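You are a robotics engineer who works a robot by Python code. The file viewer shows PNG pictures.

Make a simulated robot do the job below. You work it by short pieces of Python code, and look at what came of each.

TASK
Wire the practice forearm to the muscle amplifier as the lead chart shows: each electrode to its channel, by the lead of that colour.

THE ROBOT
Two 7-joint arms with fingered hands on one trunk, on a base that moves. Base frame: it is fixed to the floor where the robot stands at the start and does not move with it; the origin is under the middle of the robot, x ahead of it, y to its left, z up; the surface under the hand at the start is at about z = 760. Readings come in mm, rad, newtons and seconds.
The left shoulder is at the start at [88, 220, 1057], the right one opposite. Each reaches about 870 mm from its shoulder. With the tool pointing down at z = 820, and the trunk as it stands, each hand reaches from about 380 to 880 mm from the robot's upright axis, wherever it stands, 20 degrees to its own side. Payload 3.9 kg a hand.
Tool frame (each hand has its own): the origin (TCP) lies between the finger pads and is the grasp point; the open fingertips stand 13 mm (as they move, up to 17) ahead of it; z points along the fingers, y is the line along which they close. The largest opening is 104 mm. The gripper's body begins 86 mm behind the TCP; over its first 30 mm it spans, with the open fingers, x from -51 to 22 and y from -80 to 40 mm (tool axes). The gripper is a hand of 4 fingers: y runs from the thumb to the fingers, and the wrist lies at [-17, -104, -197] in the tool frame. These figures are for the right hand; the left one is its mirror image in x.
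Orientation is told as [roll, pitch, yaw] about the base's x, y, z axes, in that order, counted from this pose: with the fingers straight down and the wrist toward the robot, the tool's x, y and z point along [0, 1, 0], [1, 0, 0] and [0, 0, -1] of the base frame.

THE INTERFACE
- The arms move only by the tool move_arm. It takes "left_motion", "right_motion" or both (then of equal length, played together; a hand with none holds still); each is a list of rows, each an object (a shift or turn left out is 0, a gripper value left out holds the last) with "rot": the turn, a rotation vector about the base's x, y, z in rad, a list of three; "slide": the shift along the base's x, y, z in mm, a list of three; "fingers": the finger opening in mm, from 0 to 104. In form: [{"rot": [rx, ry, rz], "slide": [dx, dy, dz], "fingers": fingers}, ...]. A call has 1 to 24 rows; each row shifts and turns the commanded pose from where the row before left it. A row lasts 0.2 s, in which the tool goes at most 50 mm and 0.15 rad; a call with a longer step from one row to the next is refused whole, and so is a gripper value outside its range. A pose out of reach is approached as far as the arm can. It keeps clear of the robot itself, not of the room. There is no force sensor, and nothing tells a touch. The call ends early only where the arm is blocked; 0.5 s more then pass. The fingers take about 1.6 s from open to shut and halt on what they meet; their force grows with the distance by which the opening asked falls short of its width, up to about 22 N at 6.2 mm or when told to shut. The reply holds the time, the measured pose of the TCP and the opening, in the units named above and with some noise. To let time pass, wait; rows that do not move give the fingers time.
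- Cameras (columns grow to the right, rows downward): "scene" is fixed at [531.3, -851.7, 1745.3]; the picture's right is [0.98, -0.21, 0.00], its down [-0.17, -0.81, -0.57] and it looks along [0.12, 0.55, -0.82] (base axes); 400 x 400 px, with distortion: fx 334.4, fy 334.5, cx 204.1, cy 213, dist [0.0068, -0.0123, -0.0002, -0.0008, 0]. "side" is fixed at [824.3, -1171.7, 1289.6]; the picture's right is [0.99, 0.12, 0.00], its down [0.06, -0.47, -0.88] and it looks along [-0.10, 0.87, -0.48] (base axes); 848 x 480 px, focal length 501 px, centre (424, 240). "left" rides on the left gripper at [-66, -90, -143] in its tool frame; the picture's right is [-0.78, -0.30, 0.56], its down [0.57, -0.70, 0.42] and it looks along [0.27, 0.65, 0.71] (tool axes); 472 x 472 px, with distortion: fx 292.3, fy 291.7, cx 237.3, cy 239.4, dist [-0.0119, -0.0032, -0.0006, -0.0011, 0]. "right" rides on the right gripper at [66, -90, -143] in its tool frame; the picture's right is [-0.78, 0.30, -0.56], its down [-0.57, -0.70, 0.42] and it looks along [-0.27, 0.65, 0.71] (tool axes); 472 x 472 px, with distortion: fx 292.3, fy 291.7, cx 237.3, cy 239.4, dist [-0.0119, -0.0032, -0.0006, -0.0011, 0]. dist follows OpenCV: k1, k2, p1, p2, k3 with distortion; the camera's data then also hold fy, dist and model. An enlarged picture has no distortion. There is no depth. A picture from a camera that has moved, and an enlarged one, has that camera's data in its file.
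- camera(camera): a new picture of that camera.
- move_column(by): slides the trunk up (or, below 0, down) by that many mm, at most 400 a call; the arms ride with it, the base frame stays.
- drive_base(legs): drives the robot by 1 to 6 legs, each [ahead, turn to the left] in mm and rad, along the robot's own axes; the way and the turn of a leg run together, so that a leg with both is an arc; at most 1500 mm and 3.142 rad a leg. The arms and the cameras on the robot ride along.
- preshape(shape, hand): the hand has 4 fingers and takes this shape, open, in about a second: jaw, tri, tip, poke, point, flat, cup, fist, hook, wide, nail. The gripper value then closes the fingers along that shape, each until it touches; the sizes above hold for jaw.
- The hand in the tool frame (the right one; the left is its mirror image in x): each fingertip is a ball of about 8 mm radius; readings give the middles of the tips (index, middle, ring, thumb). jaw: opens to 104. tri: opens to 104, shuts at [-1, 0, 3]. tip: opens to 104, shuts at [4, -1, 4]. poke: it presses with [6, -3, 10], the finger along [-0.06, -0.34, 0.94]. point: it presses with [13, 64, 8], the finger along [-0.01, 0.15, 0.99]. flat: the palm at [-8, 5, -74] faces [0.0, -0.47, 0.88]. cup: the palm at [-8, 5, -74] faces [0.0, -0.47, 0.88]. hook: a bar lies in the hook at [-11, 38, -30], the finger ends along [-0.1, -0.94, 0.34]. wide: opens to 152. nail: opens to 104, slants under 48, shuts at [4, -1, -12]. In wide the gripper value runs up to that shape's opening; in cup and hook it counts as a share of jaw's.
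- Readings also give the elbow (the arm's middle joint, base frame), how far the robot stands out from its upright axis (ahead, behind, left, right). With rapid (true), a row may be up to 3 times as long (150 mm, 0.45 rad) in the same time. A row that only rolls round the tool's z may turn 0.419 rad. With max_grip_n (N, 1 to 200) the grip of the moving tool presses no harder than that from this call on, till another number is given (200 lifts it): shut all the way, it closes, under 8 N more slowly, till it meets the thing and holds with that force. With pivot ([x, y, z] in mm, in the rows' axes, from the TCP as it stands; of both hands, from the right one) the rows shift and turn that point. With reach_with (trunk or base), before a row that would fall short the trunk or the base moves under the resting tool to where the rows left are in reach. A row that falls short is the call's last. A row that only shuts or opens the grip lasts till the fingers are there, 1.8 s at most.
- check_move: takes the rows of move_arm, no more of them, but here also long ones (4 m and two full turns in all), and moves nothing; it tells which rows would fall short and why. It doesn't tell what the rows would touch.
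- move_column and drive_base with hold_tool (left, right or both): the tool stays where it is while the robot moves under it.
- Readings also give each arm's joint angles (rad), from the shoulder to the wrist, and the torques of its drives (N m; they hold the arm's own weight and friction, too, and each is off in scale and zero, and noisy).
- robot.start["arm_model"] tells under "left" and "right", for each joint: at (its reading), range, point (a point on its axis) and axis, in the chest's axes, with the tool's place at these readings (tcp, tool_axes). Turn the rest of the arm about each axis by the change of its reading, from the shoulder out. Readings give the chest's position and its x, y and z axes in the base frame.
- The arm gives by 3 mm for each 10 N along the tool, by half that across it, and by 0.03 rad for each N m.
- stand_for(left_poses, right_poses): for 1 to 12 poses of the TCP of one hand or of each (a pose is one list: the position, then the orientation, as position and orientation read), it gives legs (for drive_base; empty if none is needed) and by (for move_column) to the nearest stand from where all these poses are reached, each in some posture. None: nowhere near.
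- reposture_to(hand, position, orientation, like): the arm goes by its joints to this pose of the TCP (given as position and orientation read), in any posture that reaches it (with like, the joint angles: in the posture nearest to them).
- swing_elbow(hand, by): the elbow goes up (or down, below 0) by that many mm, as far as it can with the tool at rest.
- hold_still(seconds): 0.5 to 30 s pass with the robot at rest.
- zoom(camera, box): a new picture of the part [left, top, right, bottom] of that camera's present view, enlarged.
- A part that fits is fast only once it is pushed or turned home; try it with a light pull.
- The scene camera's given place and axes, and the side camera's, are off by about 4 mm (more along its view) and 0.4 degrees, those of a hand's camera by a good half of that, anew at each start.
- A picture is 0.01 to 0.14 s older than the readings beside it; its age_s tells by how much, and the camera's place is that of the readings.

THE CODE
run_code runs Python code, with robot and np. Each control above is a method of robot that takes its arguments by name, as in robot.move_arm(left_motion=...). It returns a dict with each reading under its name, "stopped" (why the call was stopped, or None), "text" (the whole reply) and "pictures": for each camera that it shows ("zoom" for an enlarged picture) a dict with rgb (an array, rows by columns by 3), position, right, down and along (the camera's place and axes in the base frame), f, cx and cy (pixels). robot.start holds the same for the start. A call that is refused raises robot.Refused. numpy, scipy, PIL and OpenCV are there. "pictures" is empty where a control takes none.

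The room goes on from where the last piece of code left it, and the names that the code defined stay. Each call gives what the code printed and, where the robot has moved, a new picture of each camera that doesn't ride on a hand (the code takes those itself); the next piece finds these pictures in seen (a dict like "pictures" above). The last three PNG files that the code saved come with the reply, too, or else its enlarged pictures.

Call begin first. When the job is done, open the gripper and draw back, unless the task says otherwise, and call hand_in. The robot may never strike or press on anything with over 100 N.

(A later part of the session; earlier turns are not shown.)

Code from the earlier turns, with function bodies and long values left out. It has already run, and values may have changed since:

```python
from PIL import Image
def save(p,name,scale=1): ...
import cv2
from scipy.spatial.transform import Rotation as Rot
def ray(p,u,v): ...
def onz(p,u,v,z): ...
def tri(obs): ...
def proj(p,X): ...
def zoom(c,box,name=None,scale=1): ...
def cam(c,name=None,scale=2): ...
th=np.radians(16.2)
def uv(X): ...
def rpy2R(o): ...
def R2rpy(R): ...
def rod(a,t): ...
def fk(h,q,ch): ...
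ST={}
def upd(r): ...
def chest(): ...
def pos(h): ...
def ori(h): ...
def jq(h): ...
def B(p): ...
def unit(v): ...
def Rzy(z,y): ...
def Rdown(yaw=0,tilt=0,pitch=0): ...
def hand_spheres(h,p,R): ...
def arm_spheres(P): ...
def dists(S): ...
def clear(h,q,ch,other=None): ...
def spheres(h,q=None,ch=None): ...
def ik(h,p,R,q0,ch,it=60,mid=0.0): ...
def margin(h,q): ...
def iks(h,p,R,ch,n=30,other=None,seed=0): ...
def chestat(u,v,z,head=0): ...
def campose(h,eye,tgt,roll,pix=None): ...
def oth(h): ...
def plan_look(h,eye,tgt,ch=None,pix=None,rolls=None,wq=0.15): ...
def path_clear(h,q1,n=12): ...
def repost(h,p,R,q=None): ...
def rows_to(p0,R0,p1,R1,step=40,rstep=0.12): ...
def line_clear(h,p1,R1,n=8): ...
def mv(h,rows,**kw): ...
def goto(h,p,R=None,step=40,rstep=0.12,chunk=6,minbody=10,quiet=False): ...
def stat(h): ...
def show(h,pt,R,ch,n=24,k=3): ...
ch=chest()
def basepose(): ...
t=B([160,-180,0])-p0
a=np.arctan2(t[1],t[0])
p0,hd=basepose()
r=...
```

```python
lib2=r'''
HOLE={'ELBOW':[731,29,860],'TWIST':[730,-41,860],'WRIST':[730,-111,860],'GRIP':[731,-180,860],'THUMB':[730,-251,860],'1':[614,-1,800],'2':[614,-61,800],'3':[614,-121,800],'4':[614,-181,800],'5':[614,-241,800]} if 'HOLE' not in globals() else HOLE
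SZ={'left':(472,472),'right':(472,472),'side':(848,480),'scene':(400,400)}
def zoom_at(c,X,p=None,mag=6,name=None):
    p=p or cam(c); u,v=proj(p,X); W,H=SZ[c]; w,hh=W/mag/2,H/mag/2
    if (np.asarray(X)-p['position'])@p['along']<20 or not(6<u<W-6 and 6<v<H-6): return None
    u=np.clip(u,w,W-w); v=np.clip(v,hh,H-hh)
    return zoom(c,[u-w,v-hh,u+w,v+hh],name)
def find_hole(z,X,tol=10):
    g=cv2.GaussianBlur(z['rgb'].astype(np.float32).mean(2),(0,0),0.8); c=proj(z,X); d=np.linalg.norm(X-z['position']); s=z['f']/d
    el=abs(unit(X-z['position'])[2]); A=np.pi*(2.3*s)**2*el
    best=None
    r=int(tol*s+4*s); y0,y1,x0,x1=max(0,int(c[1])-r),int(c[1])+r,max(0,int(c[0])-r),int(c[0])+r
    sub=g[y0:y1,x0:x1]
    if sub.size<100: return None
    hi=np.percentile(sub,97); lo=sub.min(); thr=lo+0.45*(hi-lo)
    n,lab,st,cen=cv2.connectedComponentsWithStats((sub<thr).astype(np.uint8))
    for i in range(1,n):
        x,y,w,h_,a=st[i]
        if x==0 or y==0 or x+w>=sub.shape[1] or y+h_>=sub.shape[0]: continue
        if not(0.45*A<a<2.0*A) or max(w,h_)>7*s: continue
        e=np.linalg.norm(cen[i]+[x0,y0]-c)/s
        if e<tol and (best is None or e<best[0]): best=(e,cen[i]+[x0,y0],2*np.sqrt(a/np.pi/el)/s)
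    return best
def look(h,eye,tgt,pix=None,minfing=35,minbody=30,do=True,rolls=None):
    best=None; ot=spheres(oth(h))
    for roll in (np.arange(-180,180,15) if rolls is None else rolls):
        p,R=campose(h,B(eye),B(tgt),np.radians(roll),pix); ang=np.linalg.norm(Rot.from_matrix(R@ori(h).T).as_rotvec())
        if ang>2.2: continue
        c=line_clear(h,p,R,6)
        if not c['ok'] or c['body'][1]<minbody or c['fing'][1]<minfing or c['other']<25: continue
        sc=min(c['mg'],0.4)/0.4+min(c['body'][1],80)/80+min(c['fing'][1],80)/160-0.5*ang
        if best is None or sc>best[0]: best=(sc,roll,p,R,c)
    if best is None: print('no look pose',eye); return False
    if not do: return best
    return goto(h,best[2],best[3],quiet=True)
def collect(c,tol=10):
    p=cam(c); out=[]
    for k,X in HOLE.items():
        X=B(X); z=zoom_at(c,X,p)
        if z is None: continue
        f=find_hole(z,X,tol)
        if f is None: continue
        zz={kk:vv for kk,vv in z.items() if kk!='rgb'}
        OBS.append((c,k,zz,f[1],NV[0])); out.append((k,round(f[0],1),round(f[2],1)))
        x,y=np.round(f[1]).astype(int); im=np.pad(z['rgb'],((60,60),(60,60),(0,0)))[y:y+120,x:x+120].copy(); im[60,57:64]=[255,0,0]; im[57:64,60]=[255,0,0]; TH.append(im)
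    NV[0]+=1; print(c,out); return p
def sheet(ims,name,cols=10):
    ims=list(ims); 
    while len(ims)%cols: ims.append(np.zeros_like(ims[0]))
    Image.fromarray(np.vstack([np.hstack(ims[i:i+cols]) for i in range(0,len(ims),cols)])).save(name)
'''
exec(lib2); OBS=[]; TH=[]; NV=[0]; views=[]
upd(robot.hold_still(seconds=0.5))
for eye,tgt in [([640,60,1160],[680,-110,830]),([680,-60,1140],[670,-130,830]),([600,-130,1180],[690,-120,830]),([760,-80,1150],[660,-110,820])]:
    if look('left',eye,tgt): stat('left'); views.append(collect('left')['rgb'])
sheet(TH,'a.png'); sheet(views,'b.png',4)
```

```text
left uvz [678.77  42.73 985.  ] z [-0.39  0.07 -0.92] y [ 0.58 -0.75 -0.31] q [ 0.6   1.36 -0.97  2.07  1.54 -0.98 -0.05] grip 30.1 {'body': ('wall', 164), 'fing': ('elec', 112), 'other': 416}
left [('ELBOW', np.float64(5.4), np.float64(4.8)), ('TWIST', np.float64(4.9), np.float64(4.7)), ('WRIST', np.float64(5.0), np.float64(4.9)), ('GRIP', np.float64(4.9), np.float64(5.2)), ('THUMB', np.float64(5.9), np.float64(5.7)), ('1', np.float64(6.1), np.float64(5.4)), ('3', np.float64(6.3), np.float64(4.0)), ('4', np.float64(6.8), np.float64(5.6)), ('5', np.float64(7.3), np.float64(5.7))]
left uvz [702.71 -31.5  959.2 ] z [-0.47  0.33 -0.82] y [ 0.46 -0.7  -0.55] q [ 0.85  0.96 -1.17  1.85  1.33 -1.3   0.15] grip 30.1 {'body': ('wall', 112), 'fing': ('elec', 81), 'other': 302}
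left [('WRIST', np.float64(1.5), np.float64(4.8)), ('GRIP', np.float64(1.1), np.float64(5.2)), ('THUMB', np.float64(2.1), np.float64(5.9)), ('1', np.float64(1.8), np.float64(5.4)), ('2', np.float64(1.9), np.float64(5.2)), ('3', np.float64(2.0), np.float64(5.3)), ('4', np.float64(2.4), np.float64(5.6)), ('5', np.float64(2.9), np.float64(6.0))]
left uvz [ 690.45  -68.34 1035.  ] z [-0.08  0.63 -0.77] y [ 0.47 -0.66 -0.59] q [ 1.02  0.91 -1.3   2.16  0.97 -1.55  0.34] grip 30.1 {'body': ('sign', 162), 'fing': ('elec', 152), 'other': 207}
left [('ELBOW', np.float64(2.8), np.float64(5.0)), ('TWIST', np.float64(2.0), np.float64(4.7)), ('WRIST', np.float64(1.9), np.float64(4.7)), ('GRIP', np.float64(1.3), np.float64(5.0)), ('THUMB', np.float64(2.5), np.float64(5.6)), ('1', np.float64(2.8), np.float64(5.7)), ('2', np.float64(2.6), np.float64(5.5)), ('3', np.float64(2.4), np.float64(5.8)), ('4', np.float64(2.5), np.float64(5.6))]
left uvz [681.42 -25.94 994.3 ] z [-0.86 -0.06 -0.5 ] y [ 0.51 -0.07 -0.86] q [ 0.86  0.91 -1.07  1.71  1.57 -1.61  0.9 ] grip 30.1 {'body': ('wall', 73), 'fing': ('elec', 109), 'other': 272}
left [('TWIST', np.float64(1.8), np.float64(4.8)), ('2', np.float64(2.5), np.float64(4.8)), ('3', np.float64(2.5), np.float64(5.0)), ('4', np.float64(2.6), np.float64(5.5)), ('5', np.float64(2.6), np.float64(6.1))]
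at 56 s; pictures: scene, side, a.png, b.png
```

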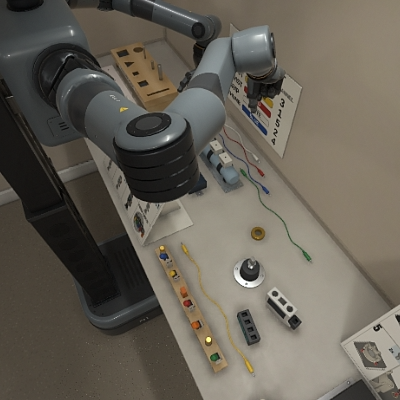

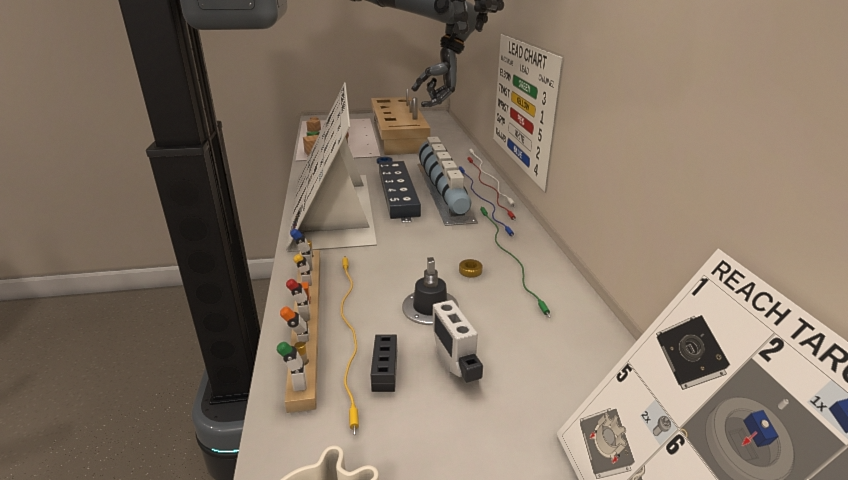

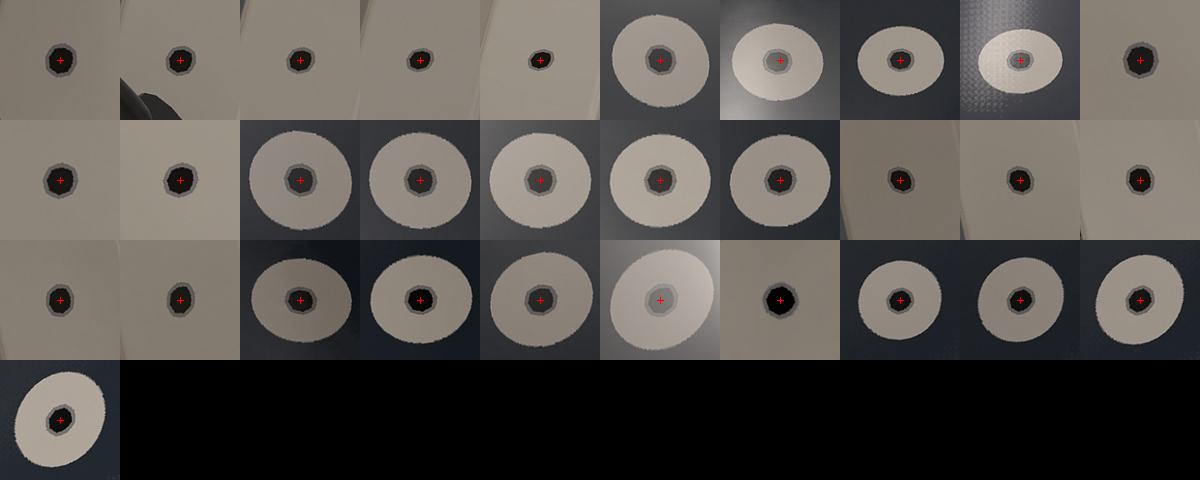

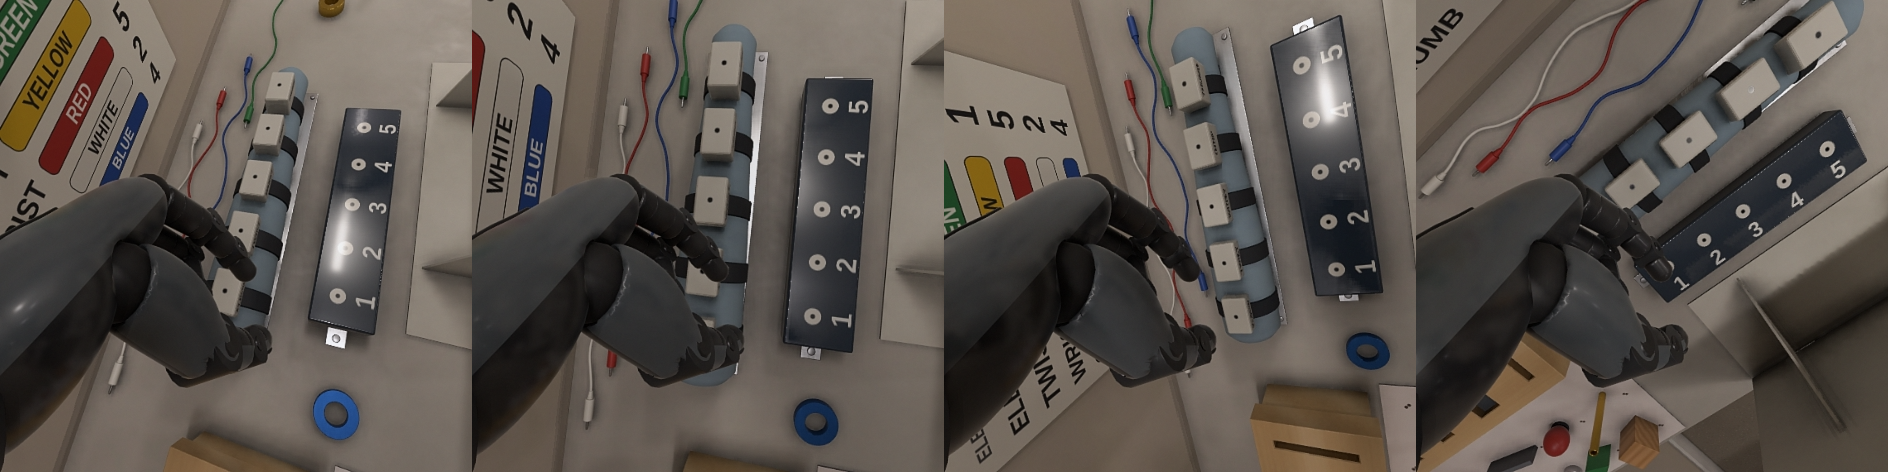

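```python
lib2=lib2.replace("def collect(c,tol=10):\n    p=cam(c); out=[]","def collect(c,tol=10):\n    upd(robot.hold_still(seconds=0.6)); p=cam(c); out=[]").replace("out.append((k,round(f[0],1),round(f[2],1)))","out.append('%s:%.1f'%(k,f[0]))")
exec(lib2); TH=[]; views=[]
for eye,tgt,rolls in [([740,-20,1080],[650,-130,820],None),([650,20,1050],[660,-100,820],None),([600,-20,1090],[690,-110,830],None),([600,-160,1130],[700,-130,830],None),([640,60,1160],[680,-110,830],None)]:
    if look('left',eye,tgt,rolls=rolls): stat('left'); views.append(collect('left')['rgb'])
LHOME=(B([720,120,1120]),Rdown(-45))
print(line_clear('left',*LHOME)); goto('left',*LHOME)
for eye,tgt in [([640,-300,1160],[680,-130,830]),([680,-180,1140],[670,-110,830]),([600,-110,1160],[690,-120,830]),([760,-160,1130],[660,-130,820]),([740,-240,1070],[650,-130,820]),([650,-300,1040],[660,-150,820]),([600,-240,1090],[690,-130,830])]:
    if look('right',eye,tgt): stat('right'); views.append(collect('right')['rgb'])
sheet([cv2.resize(v,(300,300)) for v in views],'b.png',6); sheet([t[30:90,30:90] for t in TH],'a.png',25)
```

```text
left uvz [627.35 -47.51 940.  ] z [-0.72 -0.61 -0.34] y [ 0.34  0.12 -0.93] q [ 0.55  1.05 -0.98  1.85  1.66 -1.3   1.32] grip 30.1 {'body': ('elec', 79), 'fing': ('elec', 63), 'other': 348}
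left ['ELBOW:4.0', 'TWIST:2.4', 'WRIST:2.4', 'GRIP:4.5', '2:2.7', '3:2.7', '4:2.9', '5:3.1']
left uvz [586.21 -42.54 892.  ] z [-0.39 -0.82 -0.42] y [ 0.48  0.21 -0.85] q [ 0.21  1.23 -0.99  2.1   1.32 -0.74  1.57] grip 30.1 {'body': ('sign', 78), 'fing': ('amp', 65), 'other': 407}
left ['TWIST:3.3', 'WRIST:2.9', '3:2.6', '4:2.7', '5:2.9']
left uvz [622.8  -12.66 908.5 ] z [-0.41 -0.3  -0.86] y [ 0.91 -0.13 -0.39] q [ 0.3   1.28 -1.07  2.2   0.79 -0.77  1.14] grip 30.1 {'body': ('sign', 92), 'fing': ('elec', 66), 'other': 370}
left ['TWIST:4.0', 'WRIST:4.0', 'GRIP:5.6', '2:4.8', '3:4.2', '4:5.5']
left uvz [634.21 -74.08 977.2 ] z [-0.4   0.21 -0.89] y [ 0.9  -0.1  -0.43] q [ 0.7   0.93 -1.24  2.25  0.69 -1.58  1.25] grip 30.1 {'body': ('sign', 120), 'fing': ('sign', 111), 'other': 232}
left ['WRIST:1.8', 'GRIP:2.1', '1:3.2', '2:3.1', '3:3.0', '4:3.1']
left uvz [666.55  49.4  978.1 ] z [-0.5  -0.06 -0.86] y [ 0.7  -0.61 -0.37] q [ 0.54  1.37 -0.93  2.05  1.59 -0.96  0.13] grip 30.1 {'body': ('elec', 162), 'fing': ('elec', 108), 'other': 423}
left ['ELBOW:3.3', 'TWIST:2.5', 'WRIST:2.6', 'GRIP:3.8', 'THUMB:3.1', '1:4.3', '2:4.8', '3:4.6', '4:5.0', '5:5.3']
{'ok': True, 'mg': 0.26, 'body': ('wall', 164), 'fing': ('elec', 124), 'other': 430}
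left uvz [ 719.16  118.67 1120.3 ] z [ 0.01 -0.   -1.  ] y [ 0.71 -0.71  0.01] q [ 0.47  1.9  -0.69  2.26  1.88 -0.56 -0.28] grip 30.1 {'body': ('wall', 165), 'fing': ('wall', 154), 'other': 431}
right uvz [ 686.32 -286.14  983.8 ] z [-0.38 -0.08 -0.92] y [ 0.58  0.75 -0.3 ] q [ 0.74  1.05 -1.1   2.06  1.28 -1.05  0.27] grip 32.4 {'body': ('wall', 161), 'fing': ('elec', 110), 'other': 346}
right ['ELBOW:0.6', 'TWIST:0.7', 'WRIST:0.7', 'GRIP:1.8', 'THUMB:0.8', '1:1.8', '2:1.7', '3:1.5', '4:1.4', '5:1.1']
right uvz [ 701.42 -208.36  963.3 ] z [-0.47 -0.33 -0.82] y [ 0.47  0.68 -0.55] q [ 0.98  0.63 -1.25  1.71  1.26 -1.34  0.36] grip 32.4 {'body': ('wall', 115), 'fing': ('elec', 83), 'other': 238}
right ['ELBOW:2.9', 'TWIST:2.4', 'WRIST:2.2', '1:3.4', '2:3.0', '3:2.5', '4:2.0', '5:1.7']
right uvz [ 666.89 -183.13 1007.  ] z [-0.29 -0.48 -0.83] y [ 0.71  0.47 -0.52] q [ 1.09  0.58 -1.39  1.98  0.95 -1.58  0.89] grip 32.4 {'body': ('sign', 142), 'fing': ('elec', 131), 'other': 191}
right ['ELBOW:2.2', 'TWIST:1.6', 'WRIST:0.8', 'GRIP:1.4', 'THUMB:0.5', '2:1.5', '3:0.6', '4:0.5', '5:1.3']
right uvz [ 673.14 -207.85  977.5 ] z [-0.86  0.12 -0.49] y [ 0.49 -0.02 -0.87] q [ 0.9   0.58 -1.09  1.58  1.46 -1.64  1.18] grip 32.4 {'body': ('wall', 83), 'fing': ('elec', 94), 'other': 210}
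right ['TWIST:3.1', 'GRIP:1.5', '1:3.4', '2:2.7', '3:2.2', '4:2.0']
right uvz [ 620.1  -197.23  941.3 ] z [-0.58  0.76 -0.31] y [ 0.16 -0.26 -0.95] q [ 0.53  0.79 -0.97  1.89  1.46 -1.32  1.87] grip 32.4 {'body': ('elec', 88), 'fing': ('elec', 73), 'other': 305}
right ['WRIST:4.4', 'GRIP:4.4', 'THUMB:4.4', '1:4.8', '2:4.3', '3:3.9', '4:3.7']
right uvz [ 593.67 -240.16  878.3 ] z [-0.52  0.75 -0.41] y [ 0.63  0.02 -0.78] q [ 0.24  0.93 -0.98  1.97  1.23 -0.83  1.31] grip 32.4 {'body': ('sign', 40), 'fing': ('amp', 49), 'other': 381}
right ['WRIST:1.9', 'GRIP:2.3', 'THUMB:1.4', '1:4.3', '2:3.5', '3:2.8', '4:2.1']
right uvz [ 632.71 -241.62  910.8 ] z [-0.4   0.26 -0.88] y [ 0.9   0.26 -0.34] q [ 0.41  0.94 -1.14  2.12  0.65 -0.96  1.14] grip 32.4 {'body': ('sign', 70), 'fing': ('elec', 61), 'other': 325}
right ['TWIST:1.9', 'WRIST:1.5', 'GRIP:1.5', '1:3.2', '2:2.3', '3:1.5', '4:0.9']
at 88 s; pictures: scene, side, b.png, a.png
```

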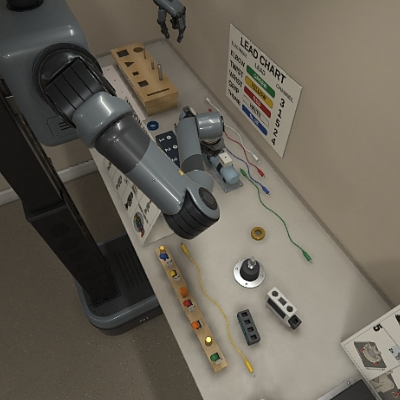

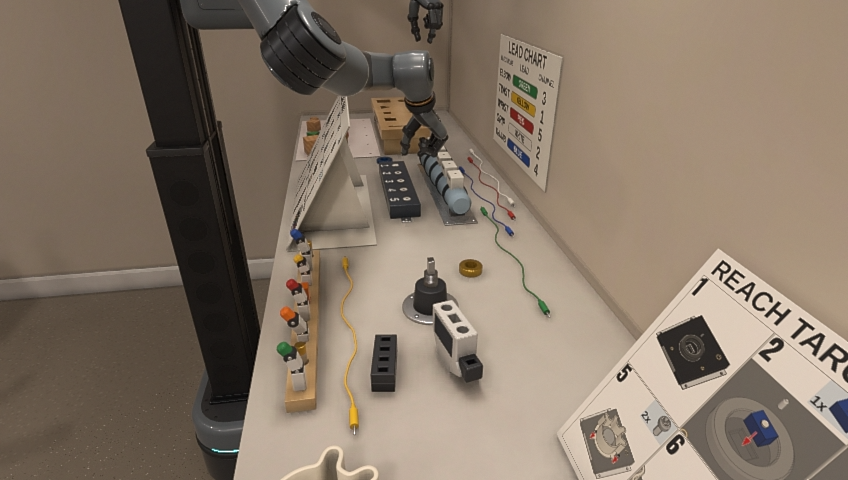

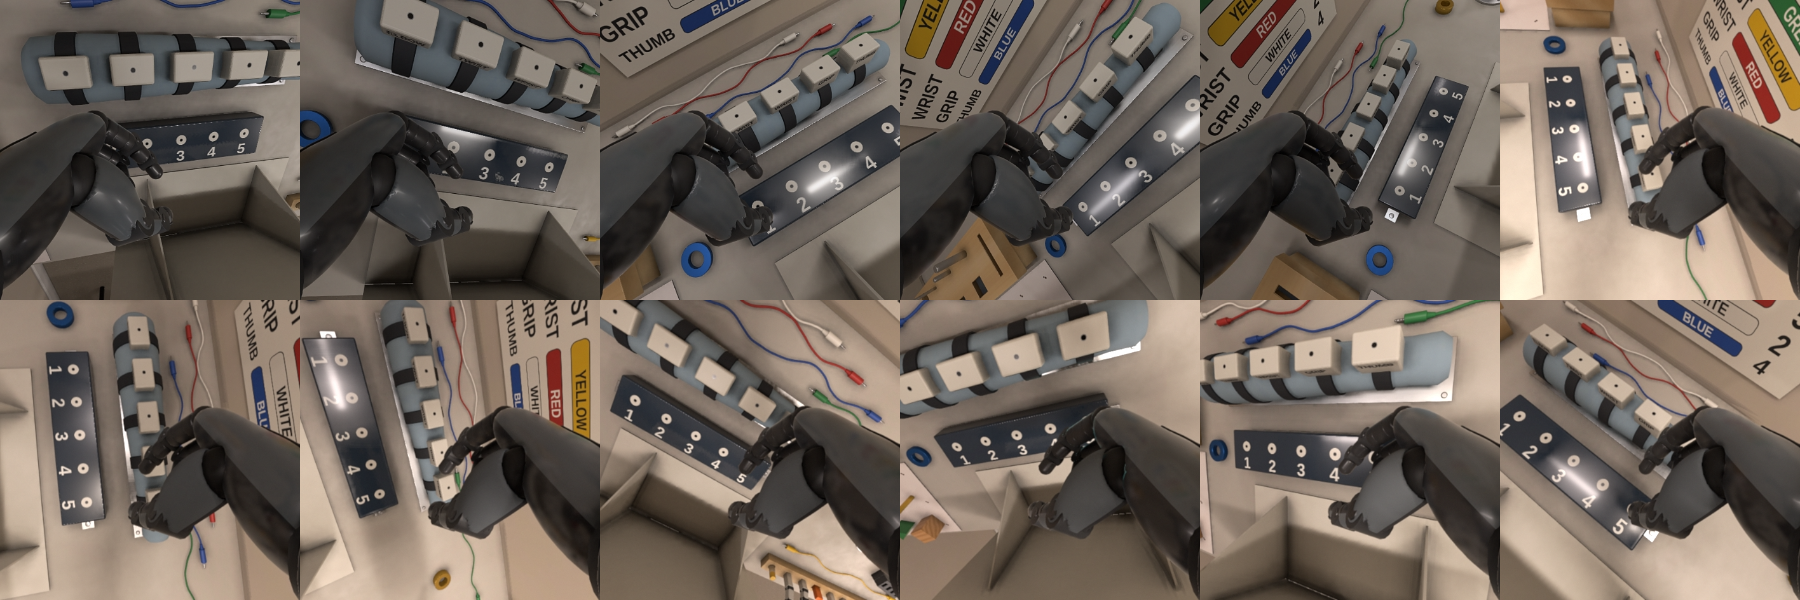

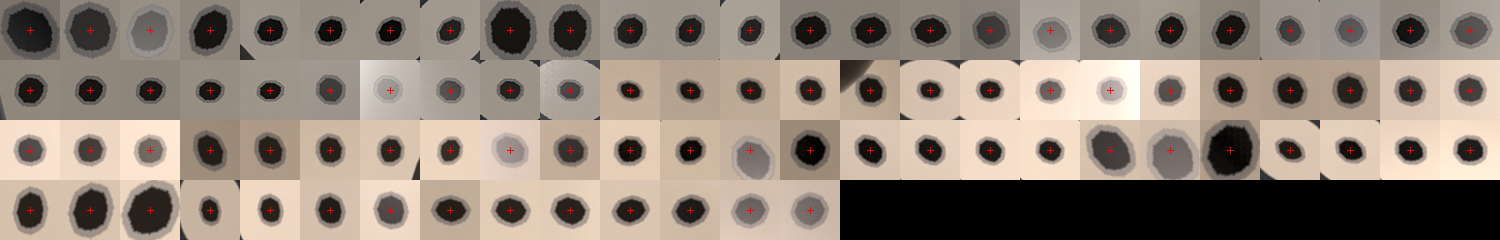

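```python
goto('right',B([660,-300,1060]),Rdown(45),quiet=True); goto('right',B([700,-450,1060]),Rdown(30))
TH=[]; collect('side',12)
from scipy.optimize import least_squares
lib3=r'''
def corr(p,x):
    q=dict(p); R=np.array([p['right'],p['down'],p['along']]).T
    R2=R@Rot.from_rotvec(x[3:6]).as_matrix(); q['position']=p['position']+R@x[:3]; q['right'],q['down'],q['along']=R2.T; return q
'''
exec(lib3)
names=list(HOLE); cams=['left','right','side']
def resid(x,obs,det=False):
    o=[]
    for c,k,z,px,nv in obs:
        X=x[3*names.index(k):][:3]; zz=corr(z,x[30+6*cams.index(c):][:6]*[1,1,1,.001,.001,.001])
        o.append((proj(zz,X)-px)*np.linalg.norm(X-zz['position'])/z['f'])
    if det: return np.array(o)
    return np.r_[np.array(o).ravel()/0.3,x[30:42]/np.tile([3,3,3,5,5,5],2),x[42:48]/[5,5,8,8,8,8]]
x0=np.r_[np.array([B(HOLE[k]) for k in names]).ravel(),np.zeros(18)]
obs=[o for o in OBS if o[4]>=4]
sol=least_squares(resid,x0,args=(obs,),loss='soft_l1')
x=sol.x
for i,k in enumerate(names): print(k,uv(x[3*i:3*i+3]))
print(x[30:].reshape(3,6))
e=resid(x,OBS,True)
for nv in range(NV[0]):
    m=[i for i,o in enumerate(OBS) if o[4]==nv]
    if m: print(nv,OBS[m[0]][0],len(m),e[m].mean(0),e[m].std(0))
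sheet([t[30:90,30:90] for t in TH],'a.png',10)
```

```text
right uvz [ 704.6  -452.96 1062.5 ] z [-0.01 -0.01 -1.  ] y [ 0.87  0.5  -0.01] q [ 0.44  1.78 -0.93  2.37  0.96 -0.49  0.61] grip 32.4 {'body': ('sign', 177), 'fing': ('wall', 170), 'other': 433}
side ['ELBOW:7.1', 'TWIST:6.1', 'WRIST:6.0', 'GRIP:6.8', 'THUMB:5.9', '1:7.6', '2:7.5', '3:7.4', '4:7.4', '5:7.4']
ELBOW [731.61  27.3  859.16]
TWIST [731.62 -42.72 859.15]
WRIST [ 731.49 -112.95  858.89]
GRIP [ 731.31 -183.26  858.83]
THUMB [ 731.3  -253.73  858.66]
1 [613.88  -1.95 796.64]
2 [613.76 -62.42 796.71]
3 [ 613.81 -122.75  796.74]
4 [ 613.56 -183.    796.47]
5 [ 613.46 -243.27  796.08]
[[  3.39  -3.91  -0.62  -1.52 -13.35  -1.04]
 [  2.27   0.21  -1.63  -4.4   -2.56   0.65]
 [  2.01   1.04 -10.19  -0.78   3.97  -0.58]]
0 left 9 [ 0.42 -2.95] [0.9  0.41]
1 left 8 [0.26 0.45] [0.59 0.25]
2 left 9 [-0.26 -0.08] [0.63 0.47]
3 left 5 [ 0.64 -0.05] [0.62 0.09]
4 left 8 [0.19 0.01] [0.27 0.23]
5 left 5 [0.82 0.64] [0.4  0.35]
6 left 6 [-1.12 -0.51] [0.31 0.56]
7 left 6 [ 1.64 -0.21] [0.4 0.3]
8 left 10 [-0.74 -0.  ] [0.46 0.3 ]
9 right 10 [0.08 0.21] [0.11 0.2 ]
10 right 8 [ 0.75 -1.37] [0.14 0.3 ]
11 right 9 [-0.74 -0.15] [0.32 0.15]
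12 right 6 [-0.08  0.26] [0.14 0.64]
13 right 7 [0.7  1.07] [0.33 0.53]
14 right 7 [-0.16 -1.13] [0.08 0.12]
15 right 7 [-0.15  0.44] [0.08 0.07]
16 side 10 [0. 0.] [0.05 0.1 ]
at 92 s; pictures: scene, side, a.png
```

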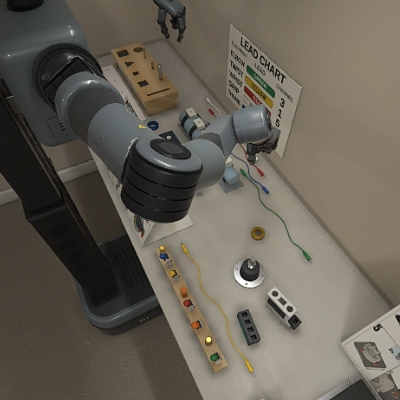

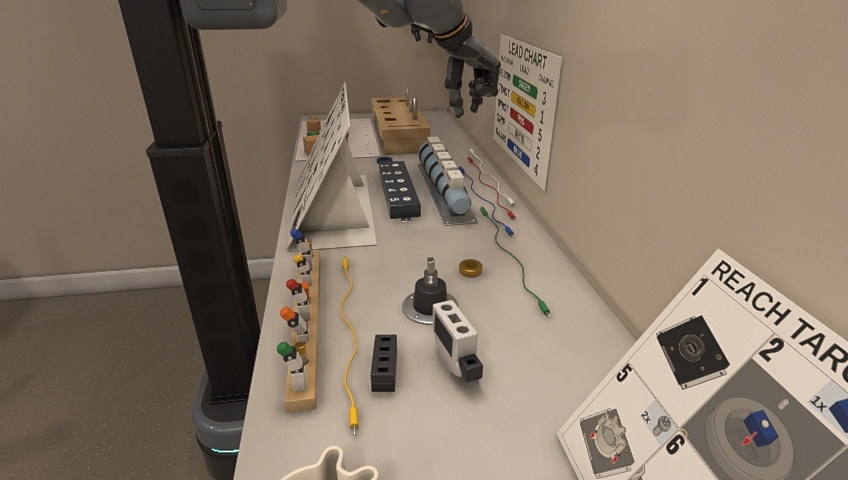

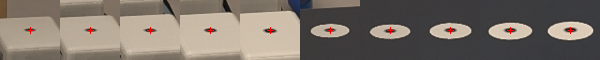

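```python
obs=[o for o in OBS if o[4]>=1]; NVV=NV[0]
def resid2(x):
    o=[]
    for c,k,z,px,nv in obs:
        X=x[3*names.index(k):][:3]; xc=x[30+6*cams.index(c):][:6].copy()
        if c!='side': xc=xc+x[48+6*nv:][:6]
        zz=corr(z,xc*[1,1,1,.001,.001,.001])
        o.append((proj(zz,X)-px)*np.linalg.norm(X-zz['position'])/z['f'])
    H=x[:30].reshape(10,3)
    return np.r_[np.array(o).ravel()/0.1,x[30:42]/np.tile([2.5,2.5,2.5,5,5,5],2),x[42:48]/[4,4,8,7,7,7],x[48:]/np.tile([.7,.7,.7,3,3,3],NVV),np.diff(H[:5,2])/.05,np.diff(H[5:,2])/.05]
sol=least_squares(resid2,np.r_[x[:48],np.zeros(6*NVV)],loss='soft_l1',max_nfev=25); x2=sol.x
for i,k in enumerate(names): HOLE[k]=uv(x2[3*i:3*i+3]); print(k,HOLE[k])
print(x2[30:48].reshape(3,6)); print(np.std(sol.fun[:2*len(obs)])*.1)
CAL={c:x2[30+6*i:36+6*i]*[1,1,1,.001,.001,.001] for i,c in enumerate(cams)}
lib3+=r'''
def zoom(c,box,name=None,scale=1):
    p=robot.zoom(camera=c,box=[int(round(b)) for b in box])['pictures']['zoom']
    if name: save(p,name,scale)
    return corr(p,CAL[c]) if c in CAL else p
def cam(c,name=None,scale=2):
    p=robot.camera(camera=c)['pictures'][c]
    if name: save(p,name,scale)
    return corr(p,CAL[c]) if c in CAL else p
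def settle(t=0.5): upd(robot.hold_still(seconds=t))
'''
exec(lib3)
R=Rdown(0); p=B([793,-660,860]); print(line_clear('right',p,R))
goto('right',B([770,-640,1000]),R,quiet=True); goto('right',p,R); settle()
P1=cam('right','right.png'); Z1=zoom_at('right',B([793,-665,767]),P1,4,'a.png'); Z2=zoom_at('side',B([793,-665,767]),None,8,'b.png')
```

```text
ELBOW [731.1   27.76 858.7 ]
TWIST [731.16 -42.39 858.69]
WRIST [ 731.16 -112.56  858.69]
GRIP [ 731.18 -182.73  858.69]
THUMB [ 731.18 -252.9   858.69]
1 [613.91  -2.34 796.46]
2 [613.91 -62.46 796.46]
3 [ 613.95 -122.6   796.48]
4 [ 613.92 -182.74  796.48]
5 [ 613.98 -242.89  796.47]
[[ 0.64 -2.36  0.58  3.26 -4.65  0.4 ]
 [ 1.58  0.04 -0.15 -2.75 -1.36 -1.63]
 [ 3.93 -1.17 -4.91 -1.87  2.77 -2.78]]
0.1219499249371639
{'ok': True, 'mg': 0.23, 'body': ('wall', 100), 'fing': ('table', 89), 'other': 429}
right uvz [ 793.58 -661.05  858.9 ] z [-0. -0. -1.] y [ 1.  0. -0.] q [ 0.4   1.24 -1.09  1.38  0.78 -0.27  0.74] grip 32.4 {'body': ('wall', 99), 'fing': ('wall', 88), 'other': 429}
at 96 s; pictures: scene, side, right.png, a.png, b.png
```

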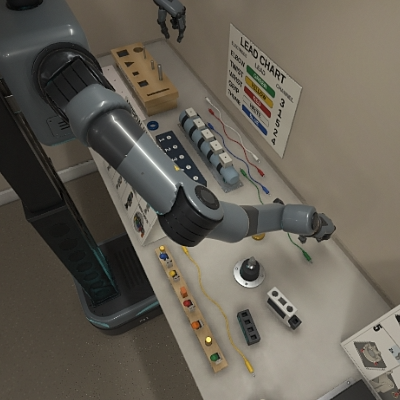

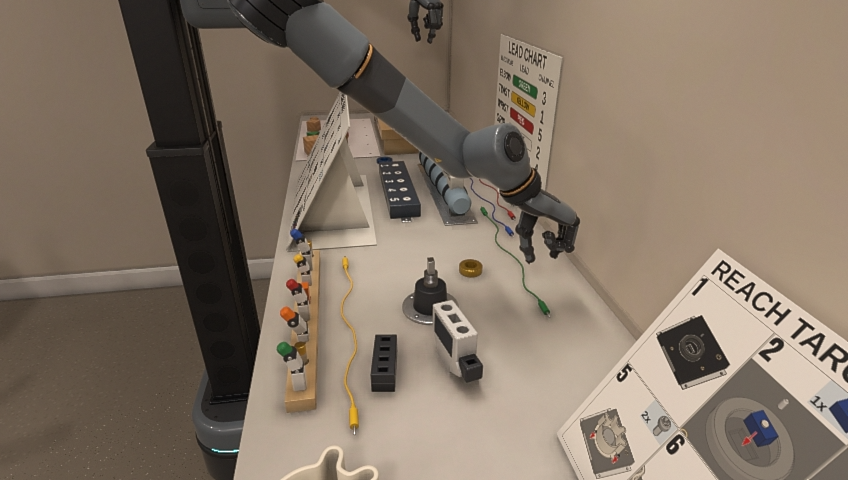

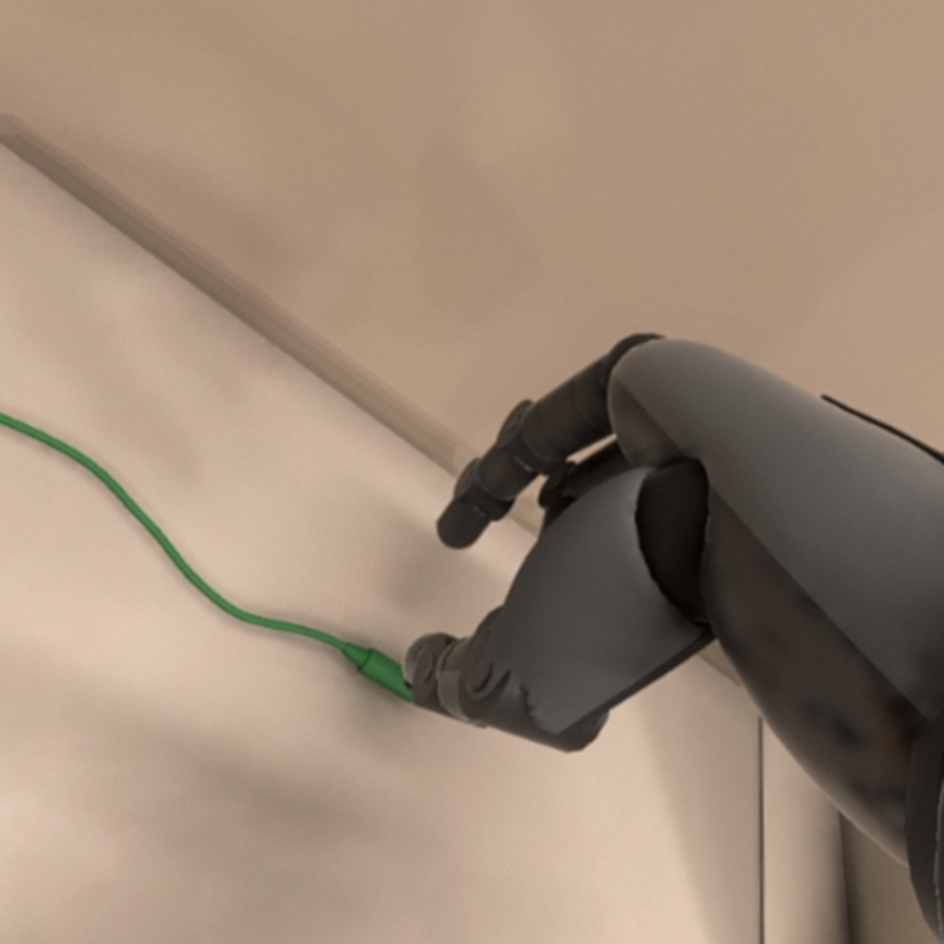

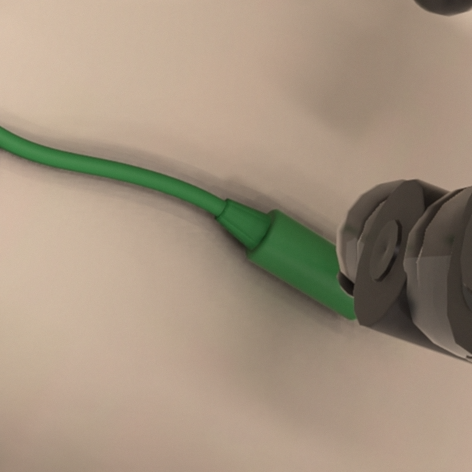

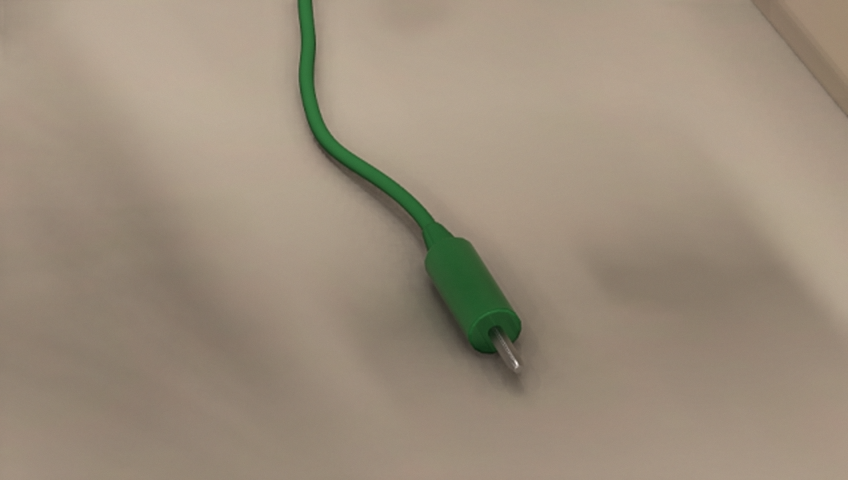

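```python
goto('right',B([820,-735,815]),R); settle()
P1=cam('right'); Z1=zoom_at('right',B([793,-672,767]),P1,5); save(Z1,'a.png',2)
goto('right',B([850,-700,850]),Rdown(25,0,0)); settle()
P2=cam('right'); Z3=zoom_at('right',B([793,-672,767]),P2,5); save(Z3,'b.png',2)
```

```text
right uvz [ 818.58 -733.81  816.7 ] z [-0.  0. -1.] y [ 1. -0. -0.] q [ 0.61  0.97 -1.08  0.75  1.91 -0.35 -0.5 ] grip 32.4 {'body': ('wall', 73), 'fing': ('table', 47), 'other': 420}
right uvz [ 845.77 -704.02  847.6 ] z [ 0.  0. -1.] y [0.93 0.37 0.  ] q [ 0.69  0.76 -0.45  0.43  1.65 -0.82 -1.13] grip 32.4 {'body': ('wall', 44), 'fing': ('wall', 32), 'other': 412}
at 100 s; pictures: scene, side, a.png, b.png
```

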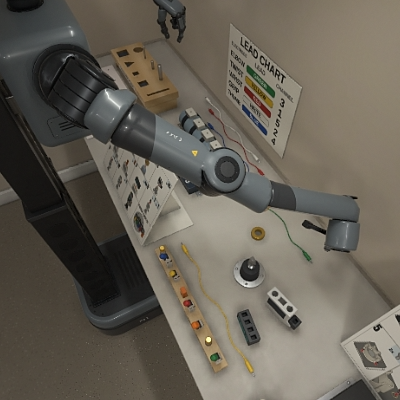

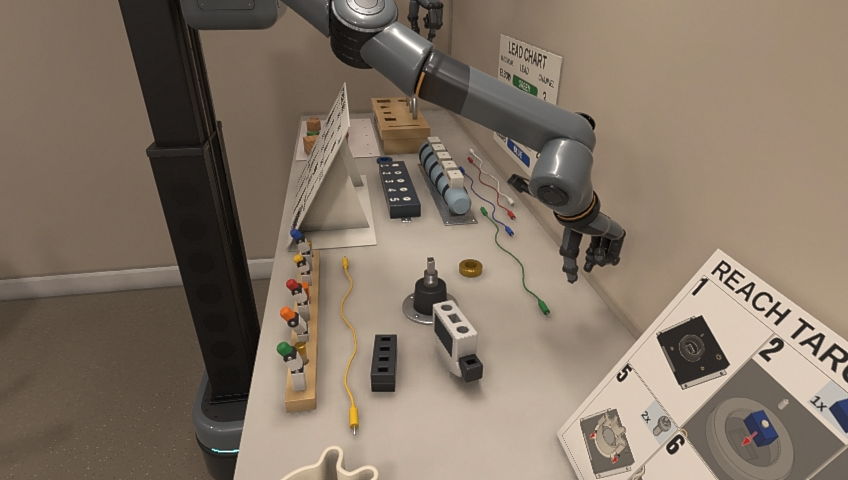

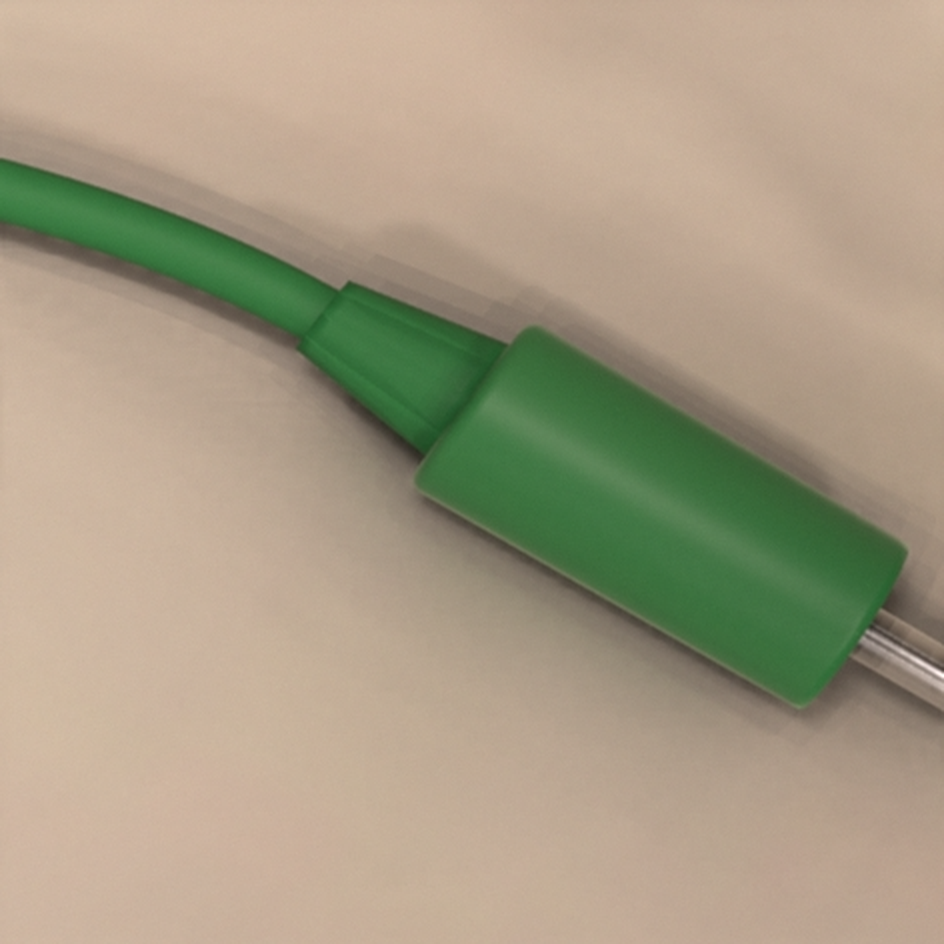

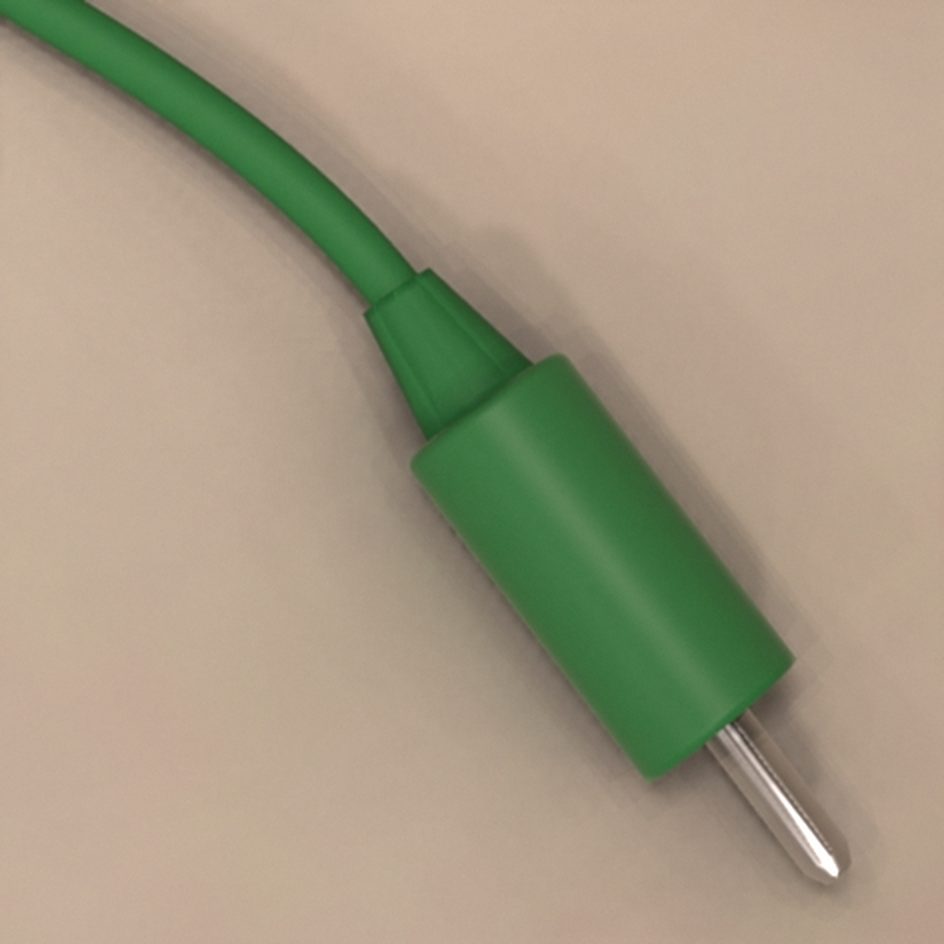

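```python
lib4=r'''
PL=globals().get('PL',dict(r=7.0,L=30.,pin=14.,tail=10.))
def pj(z,X):
    R=np.array([z['right'],z['down'],z['along']]); c=(np.asarray(X)-z['position'])@np.linalg.inv(R)
    return np.stack([z['f']*c[...,0]/c[...,2]+z['cx'],z['f']*c[...,1]/c[...,2]+z['cy']],-1)
def cmask(z,col):
    I=cv2.GaussianBlur(z['rgb'].astype(np.float32),(0,0),1.0)+4; r,g,b=I[...,0],I[...,1],I[...,2]; s=I.max(2)
    if col=='green': m=((g-r)/s>0.17)&((g-b)/s>0.12)&(s>22)
    elif col=='red': m=((r-g)/s>0.42)&((r-b)/s>0.38)&(s>30)
    elif col=='blue': m=((b-r)/s>0.33)&((b-g)/s>0.2)&(s>28)
    elif col=='yellow': m=((g-b)/s>0.33)&((r-b)/s>0.5)&(s>40)
    return cv2.morphologyEx(m.astype(np.uint8),cv2.MORPH_OPEN,np.ones((3,3)))
def contour_pts(m):
    cs,_=cv2.findContours(m,cv2.RETR_EXTERNAL,cv2.CHAIN_APPROX_NONE); cs=[c[:,0] for c in cs if len(c)>30]
    if not cs: return np.zeros((0,2))
    P=np.vstack(cs).astype(float); H,W=m.shape
    return P[(P[:,0]>1)&(P[:,1]>1)&(P[:,0]<W-2)&(P[:,1]<H-2)]
ANG=np.linspace(0,2*np.pi,28,endpoint=False)
def circ(c,a,r):
    e1=unit(np.cross(a,[0.3,0.5,0.81])); e2=np.cross(a,e1); return c+r*(np.cos(ANG)[:,None]*e1+np.sin(ANG)[:,None]*e2)
def hulls(z,F,a,r=None,L=None):
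    r=r or PL['r']; L=L or PL['L']; o=[]
    for pts in [np.vstack([circ(F,a,r),circ(F-a*(L-.6),a,r),circ(F-a*L,a,r-.6)]),np.vstack([circ(F-a*L,a,4.7),circ(F-a*(L+PL['tail']),a,2.8)]),np.vstack([circ(F,a,2),circ(F+a*(PL['pin']-1.8),a,2),circ(F+a*PL['pin'],a,.7)])]:
        P=pj(z,pts); o.append(P[cv2.convexHull(P.astype(np.float32),returnPoints=False)[:,0]])
    return o
def sdist(H,P):
    E=np.roll(H,-1,0)-H; l=np.linalg.norm(E,axis=1); k=l>1e-6; N=np.c_[E[k,1],-E[k,0]]/l[k,None]; H=H[k]
    if ((H.mean(0)-H[0])@N[0])>0: N=-N
    return (P@N.T-(H*N).sum(1)).max(1)
def fitplug(zs,col,F,a,zfix=None,dims=False,scales=(3,1.2,0.4),pts=None,prior=15.):
    Ps=pts or [contour_pts(cmask(z,col)) for z in zs]; Ps=[P[::max(1,len(P)//500)] for P in Ps]
    F=np.array(F,float); a=unit(a); F0=F.copy(); d=np.array([PL['r'],PL['L']])
    for sc in scales:
        e1=unit(np.cross(a,[0.3,0.5,0.81])); e2=np.cross(a,e1); M=F-a*PL['L']/2
        def un(x):
            aa=unit(a+e1*x[3]/15+e2*x[4]/15); return M+x[:3]+aa*PL['L']/2,aa,(d+x[5:7] if dims else d)
        def f(x,Q):
            FF,aa,dd=un(x); o=[]
            for z,P in zip(zs,Q):
                h=hulls(z,FF,aa,*dd); s=np.linalg.norm(FF-z['position'])/z['f']
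                o.append((np.minimum(sdist(h[0],P),sdist(h[1],P))+0.5)*s if len(P) else np.zeros(0))
            return o
        e=f(np.zeros(7),Ps); Q=[P[np.abs(ee)<3*sc] for P,ee in zip(Ps,e)]
        def g(x):
            FF,aa,dd=un(x); r=np.concatenate([np.sign(o)*np.sqrt(np.log1p((o/sc*2)**2))*np.sqrt(150/max(len(o),60)) for o in f(x,Q)])
            ex=[(FF-F0)/prior]
            if zfix is not None: ex.append([(FF[2]-zfix)*10,aa[2]*200])
            return np.r_[r,np.concatenate(ex)]
        s=least_squares(g,np.zeros(7 if dims else 5),diff_step=None,x_scale=1.0,max_nfev=25); F,a,d=un(np.r_[s.x,0,0][:7])
    e=f(np.r_[s.x,0,0][:7],Ps); inl=[int((np.abs(x)<0.35).sum()) for x in e]
    return (F,a,inl,d) if dims else (F,a,inl)
def overlay(z,F=None,a=None,marks=(),size=472):
    im=np.ascontiguousarray(z['rgb']).copy(); cx=im.shape[1]//2
    if F is not None:
        for H in hulls(z,F,a): cv2.polylines(im,[np.round(H*16).astype(np.int32)],True,(255,0,255),1,cv2.LINE_AA,4)
        cx=pj(z,F)[0]
    for X in marks:
        c=pj(z,X); cv2.drawMarker(im,(int(round(c[0])),int(round(c[1]))),(0,255,255),cv2.MARKER_CROSS,14,1)
    H,W=im.shape[:2]
    if W>H: x0=int(np.clip(cx-H/2,0,W-H)); im=im[:,x0:x0+H]
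    return cv2.resize(im,(size,size),interpolation=cv2.INTER_AREA)
def showfit(zs,F,a,name='a.png',marks=(),size=472): Image.fromarray(np.hstack([overlay(z,F,a,marks,size) for z in zs])).save(name)
'''
exec(lib4)
Xf=tri([(Z1,868/2,632/2),(Z3,724/2,720/2),(Z2,496,331)]); Xr=tri([(Z1,470/2,402/2),(Z3,487/2,410/2),(Z1,470/2,402/2)])
print(uv(Xf[0]),Xf[1],uv(Xr[0]),Xr[1]); print('tip',uv(tri([(Z3,834/2,880/2),(Z2,517,370)])[0]))
F,a,inl,d=fitplug([Z1,Z3,Z2],'green',Xf[0],B([0,-1,0]),dims=True); print(uv(F),uv(a),inl,d)
showfit([Z1,Z3,Z2],F,a)
```

```text
[ 796.93 -697.68  765.84] [0.63, 1.27, 0.95] [ 793.88 -669.27  774.77] [0.05, 0.1, 0.05]
tip [ 796.5  -710.83  765.16]
[ 795.82 -696.55  768.63] [ 0.03 -1.   -0.06] [375, 174, 151] [ 5.63 27.89]
at 100 s; pictures: a.png
```

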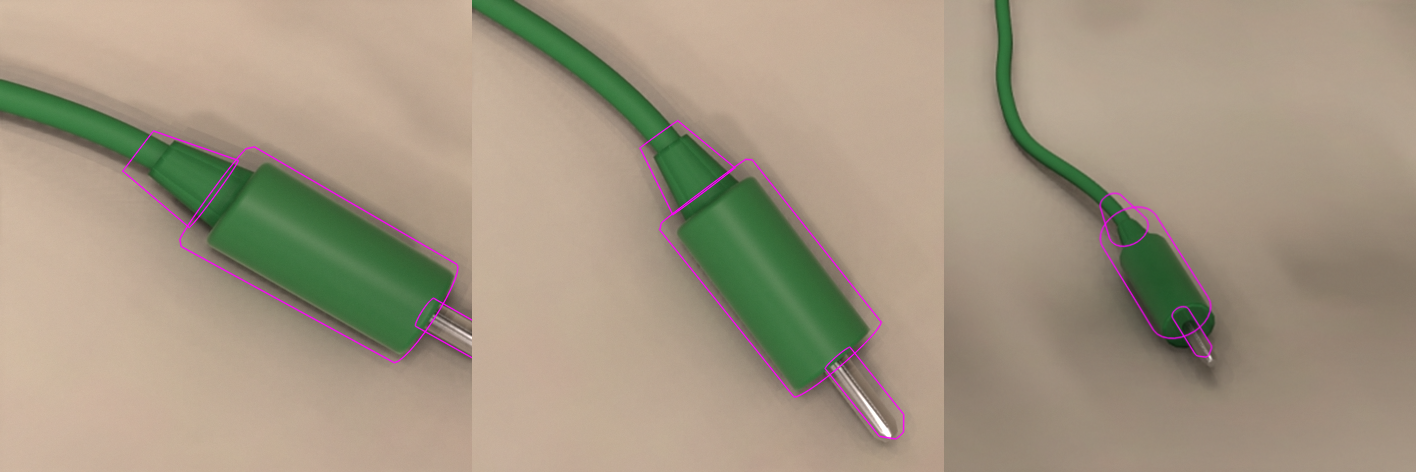

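```python
PL.update(r=5.8,L=28.,pin=14.,tail=9.)
lib4=lib4.replace("a,4.7)","a,4.0)").replace("a,2.8)","a,2.4)").replace("circ(F,a,2),circ(F+a*(PL['pin']-1.8),a,2)","circ(F,a,1.75),circ(F+a*(PL['pin']-1.6),a,1.75)")
exec(lib4)
for z in [Z1,Z3,Z2]:
    F_,a_,inl,d=fitplug([z],'green',Xf[0],B([0,-1,0]),dims=True,zfix=765.7); print(uv(F_),uv(a_),inl,d)
print(uv(onz(Z3,834/2,880/2,765.7)),uv(onz(Z3,728/2,725/2,765.7)),uv(onz(Z3,397/2,291/2,765.7)),np.linalg.norm(onz(Z3,708/2,744/2,765.7)-onz(Z3,752/2,712/2,765.7)))
PL.update(r=5.9,L=28.)
F,a,inl=fitplug([Z1,Z3],'green',Xf[0],B([0,-1,0]),zfix=765.7); print(uv(F),uv(a),inl)
showfit([Z1,Z3,Z2],F,a)
```

```text
[ 796.82 -697.3   765.7 ] [-0.01 -1.   -0.  ] [599] [ 5.83 29.39]
[ 795.93 -696.65  765.7 ] [-0.01 -1.   -0.  ] [502] [ 5.8  29.18]
[ 797.61 -697.88  765.7 ] [-0.   -1.   -0.01] [250] [ 5.66 28.6 ]
[ 795.37 -710.46  765.7 ] [ 796.05 -697.22  765.7 ] [ 796.24 -658.5   765.7 ] 3.4646871822999645
[ 795.98 -696.62  765.84] [-0.01 -1.   -0.01] [24, 466]
at 100 s; pictures: a.png
```

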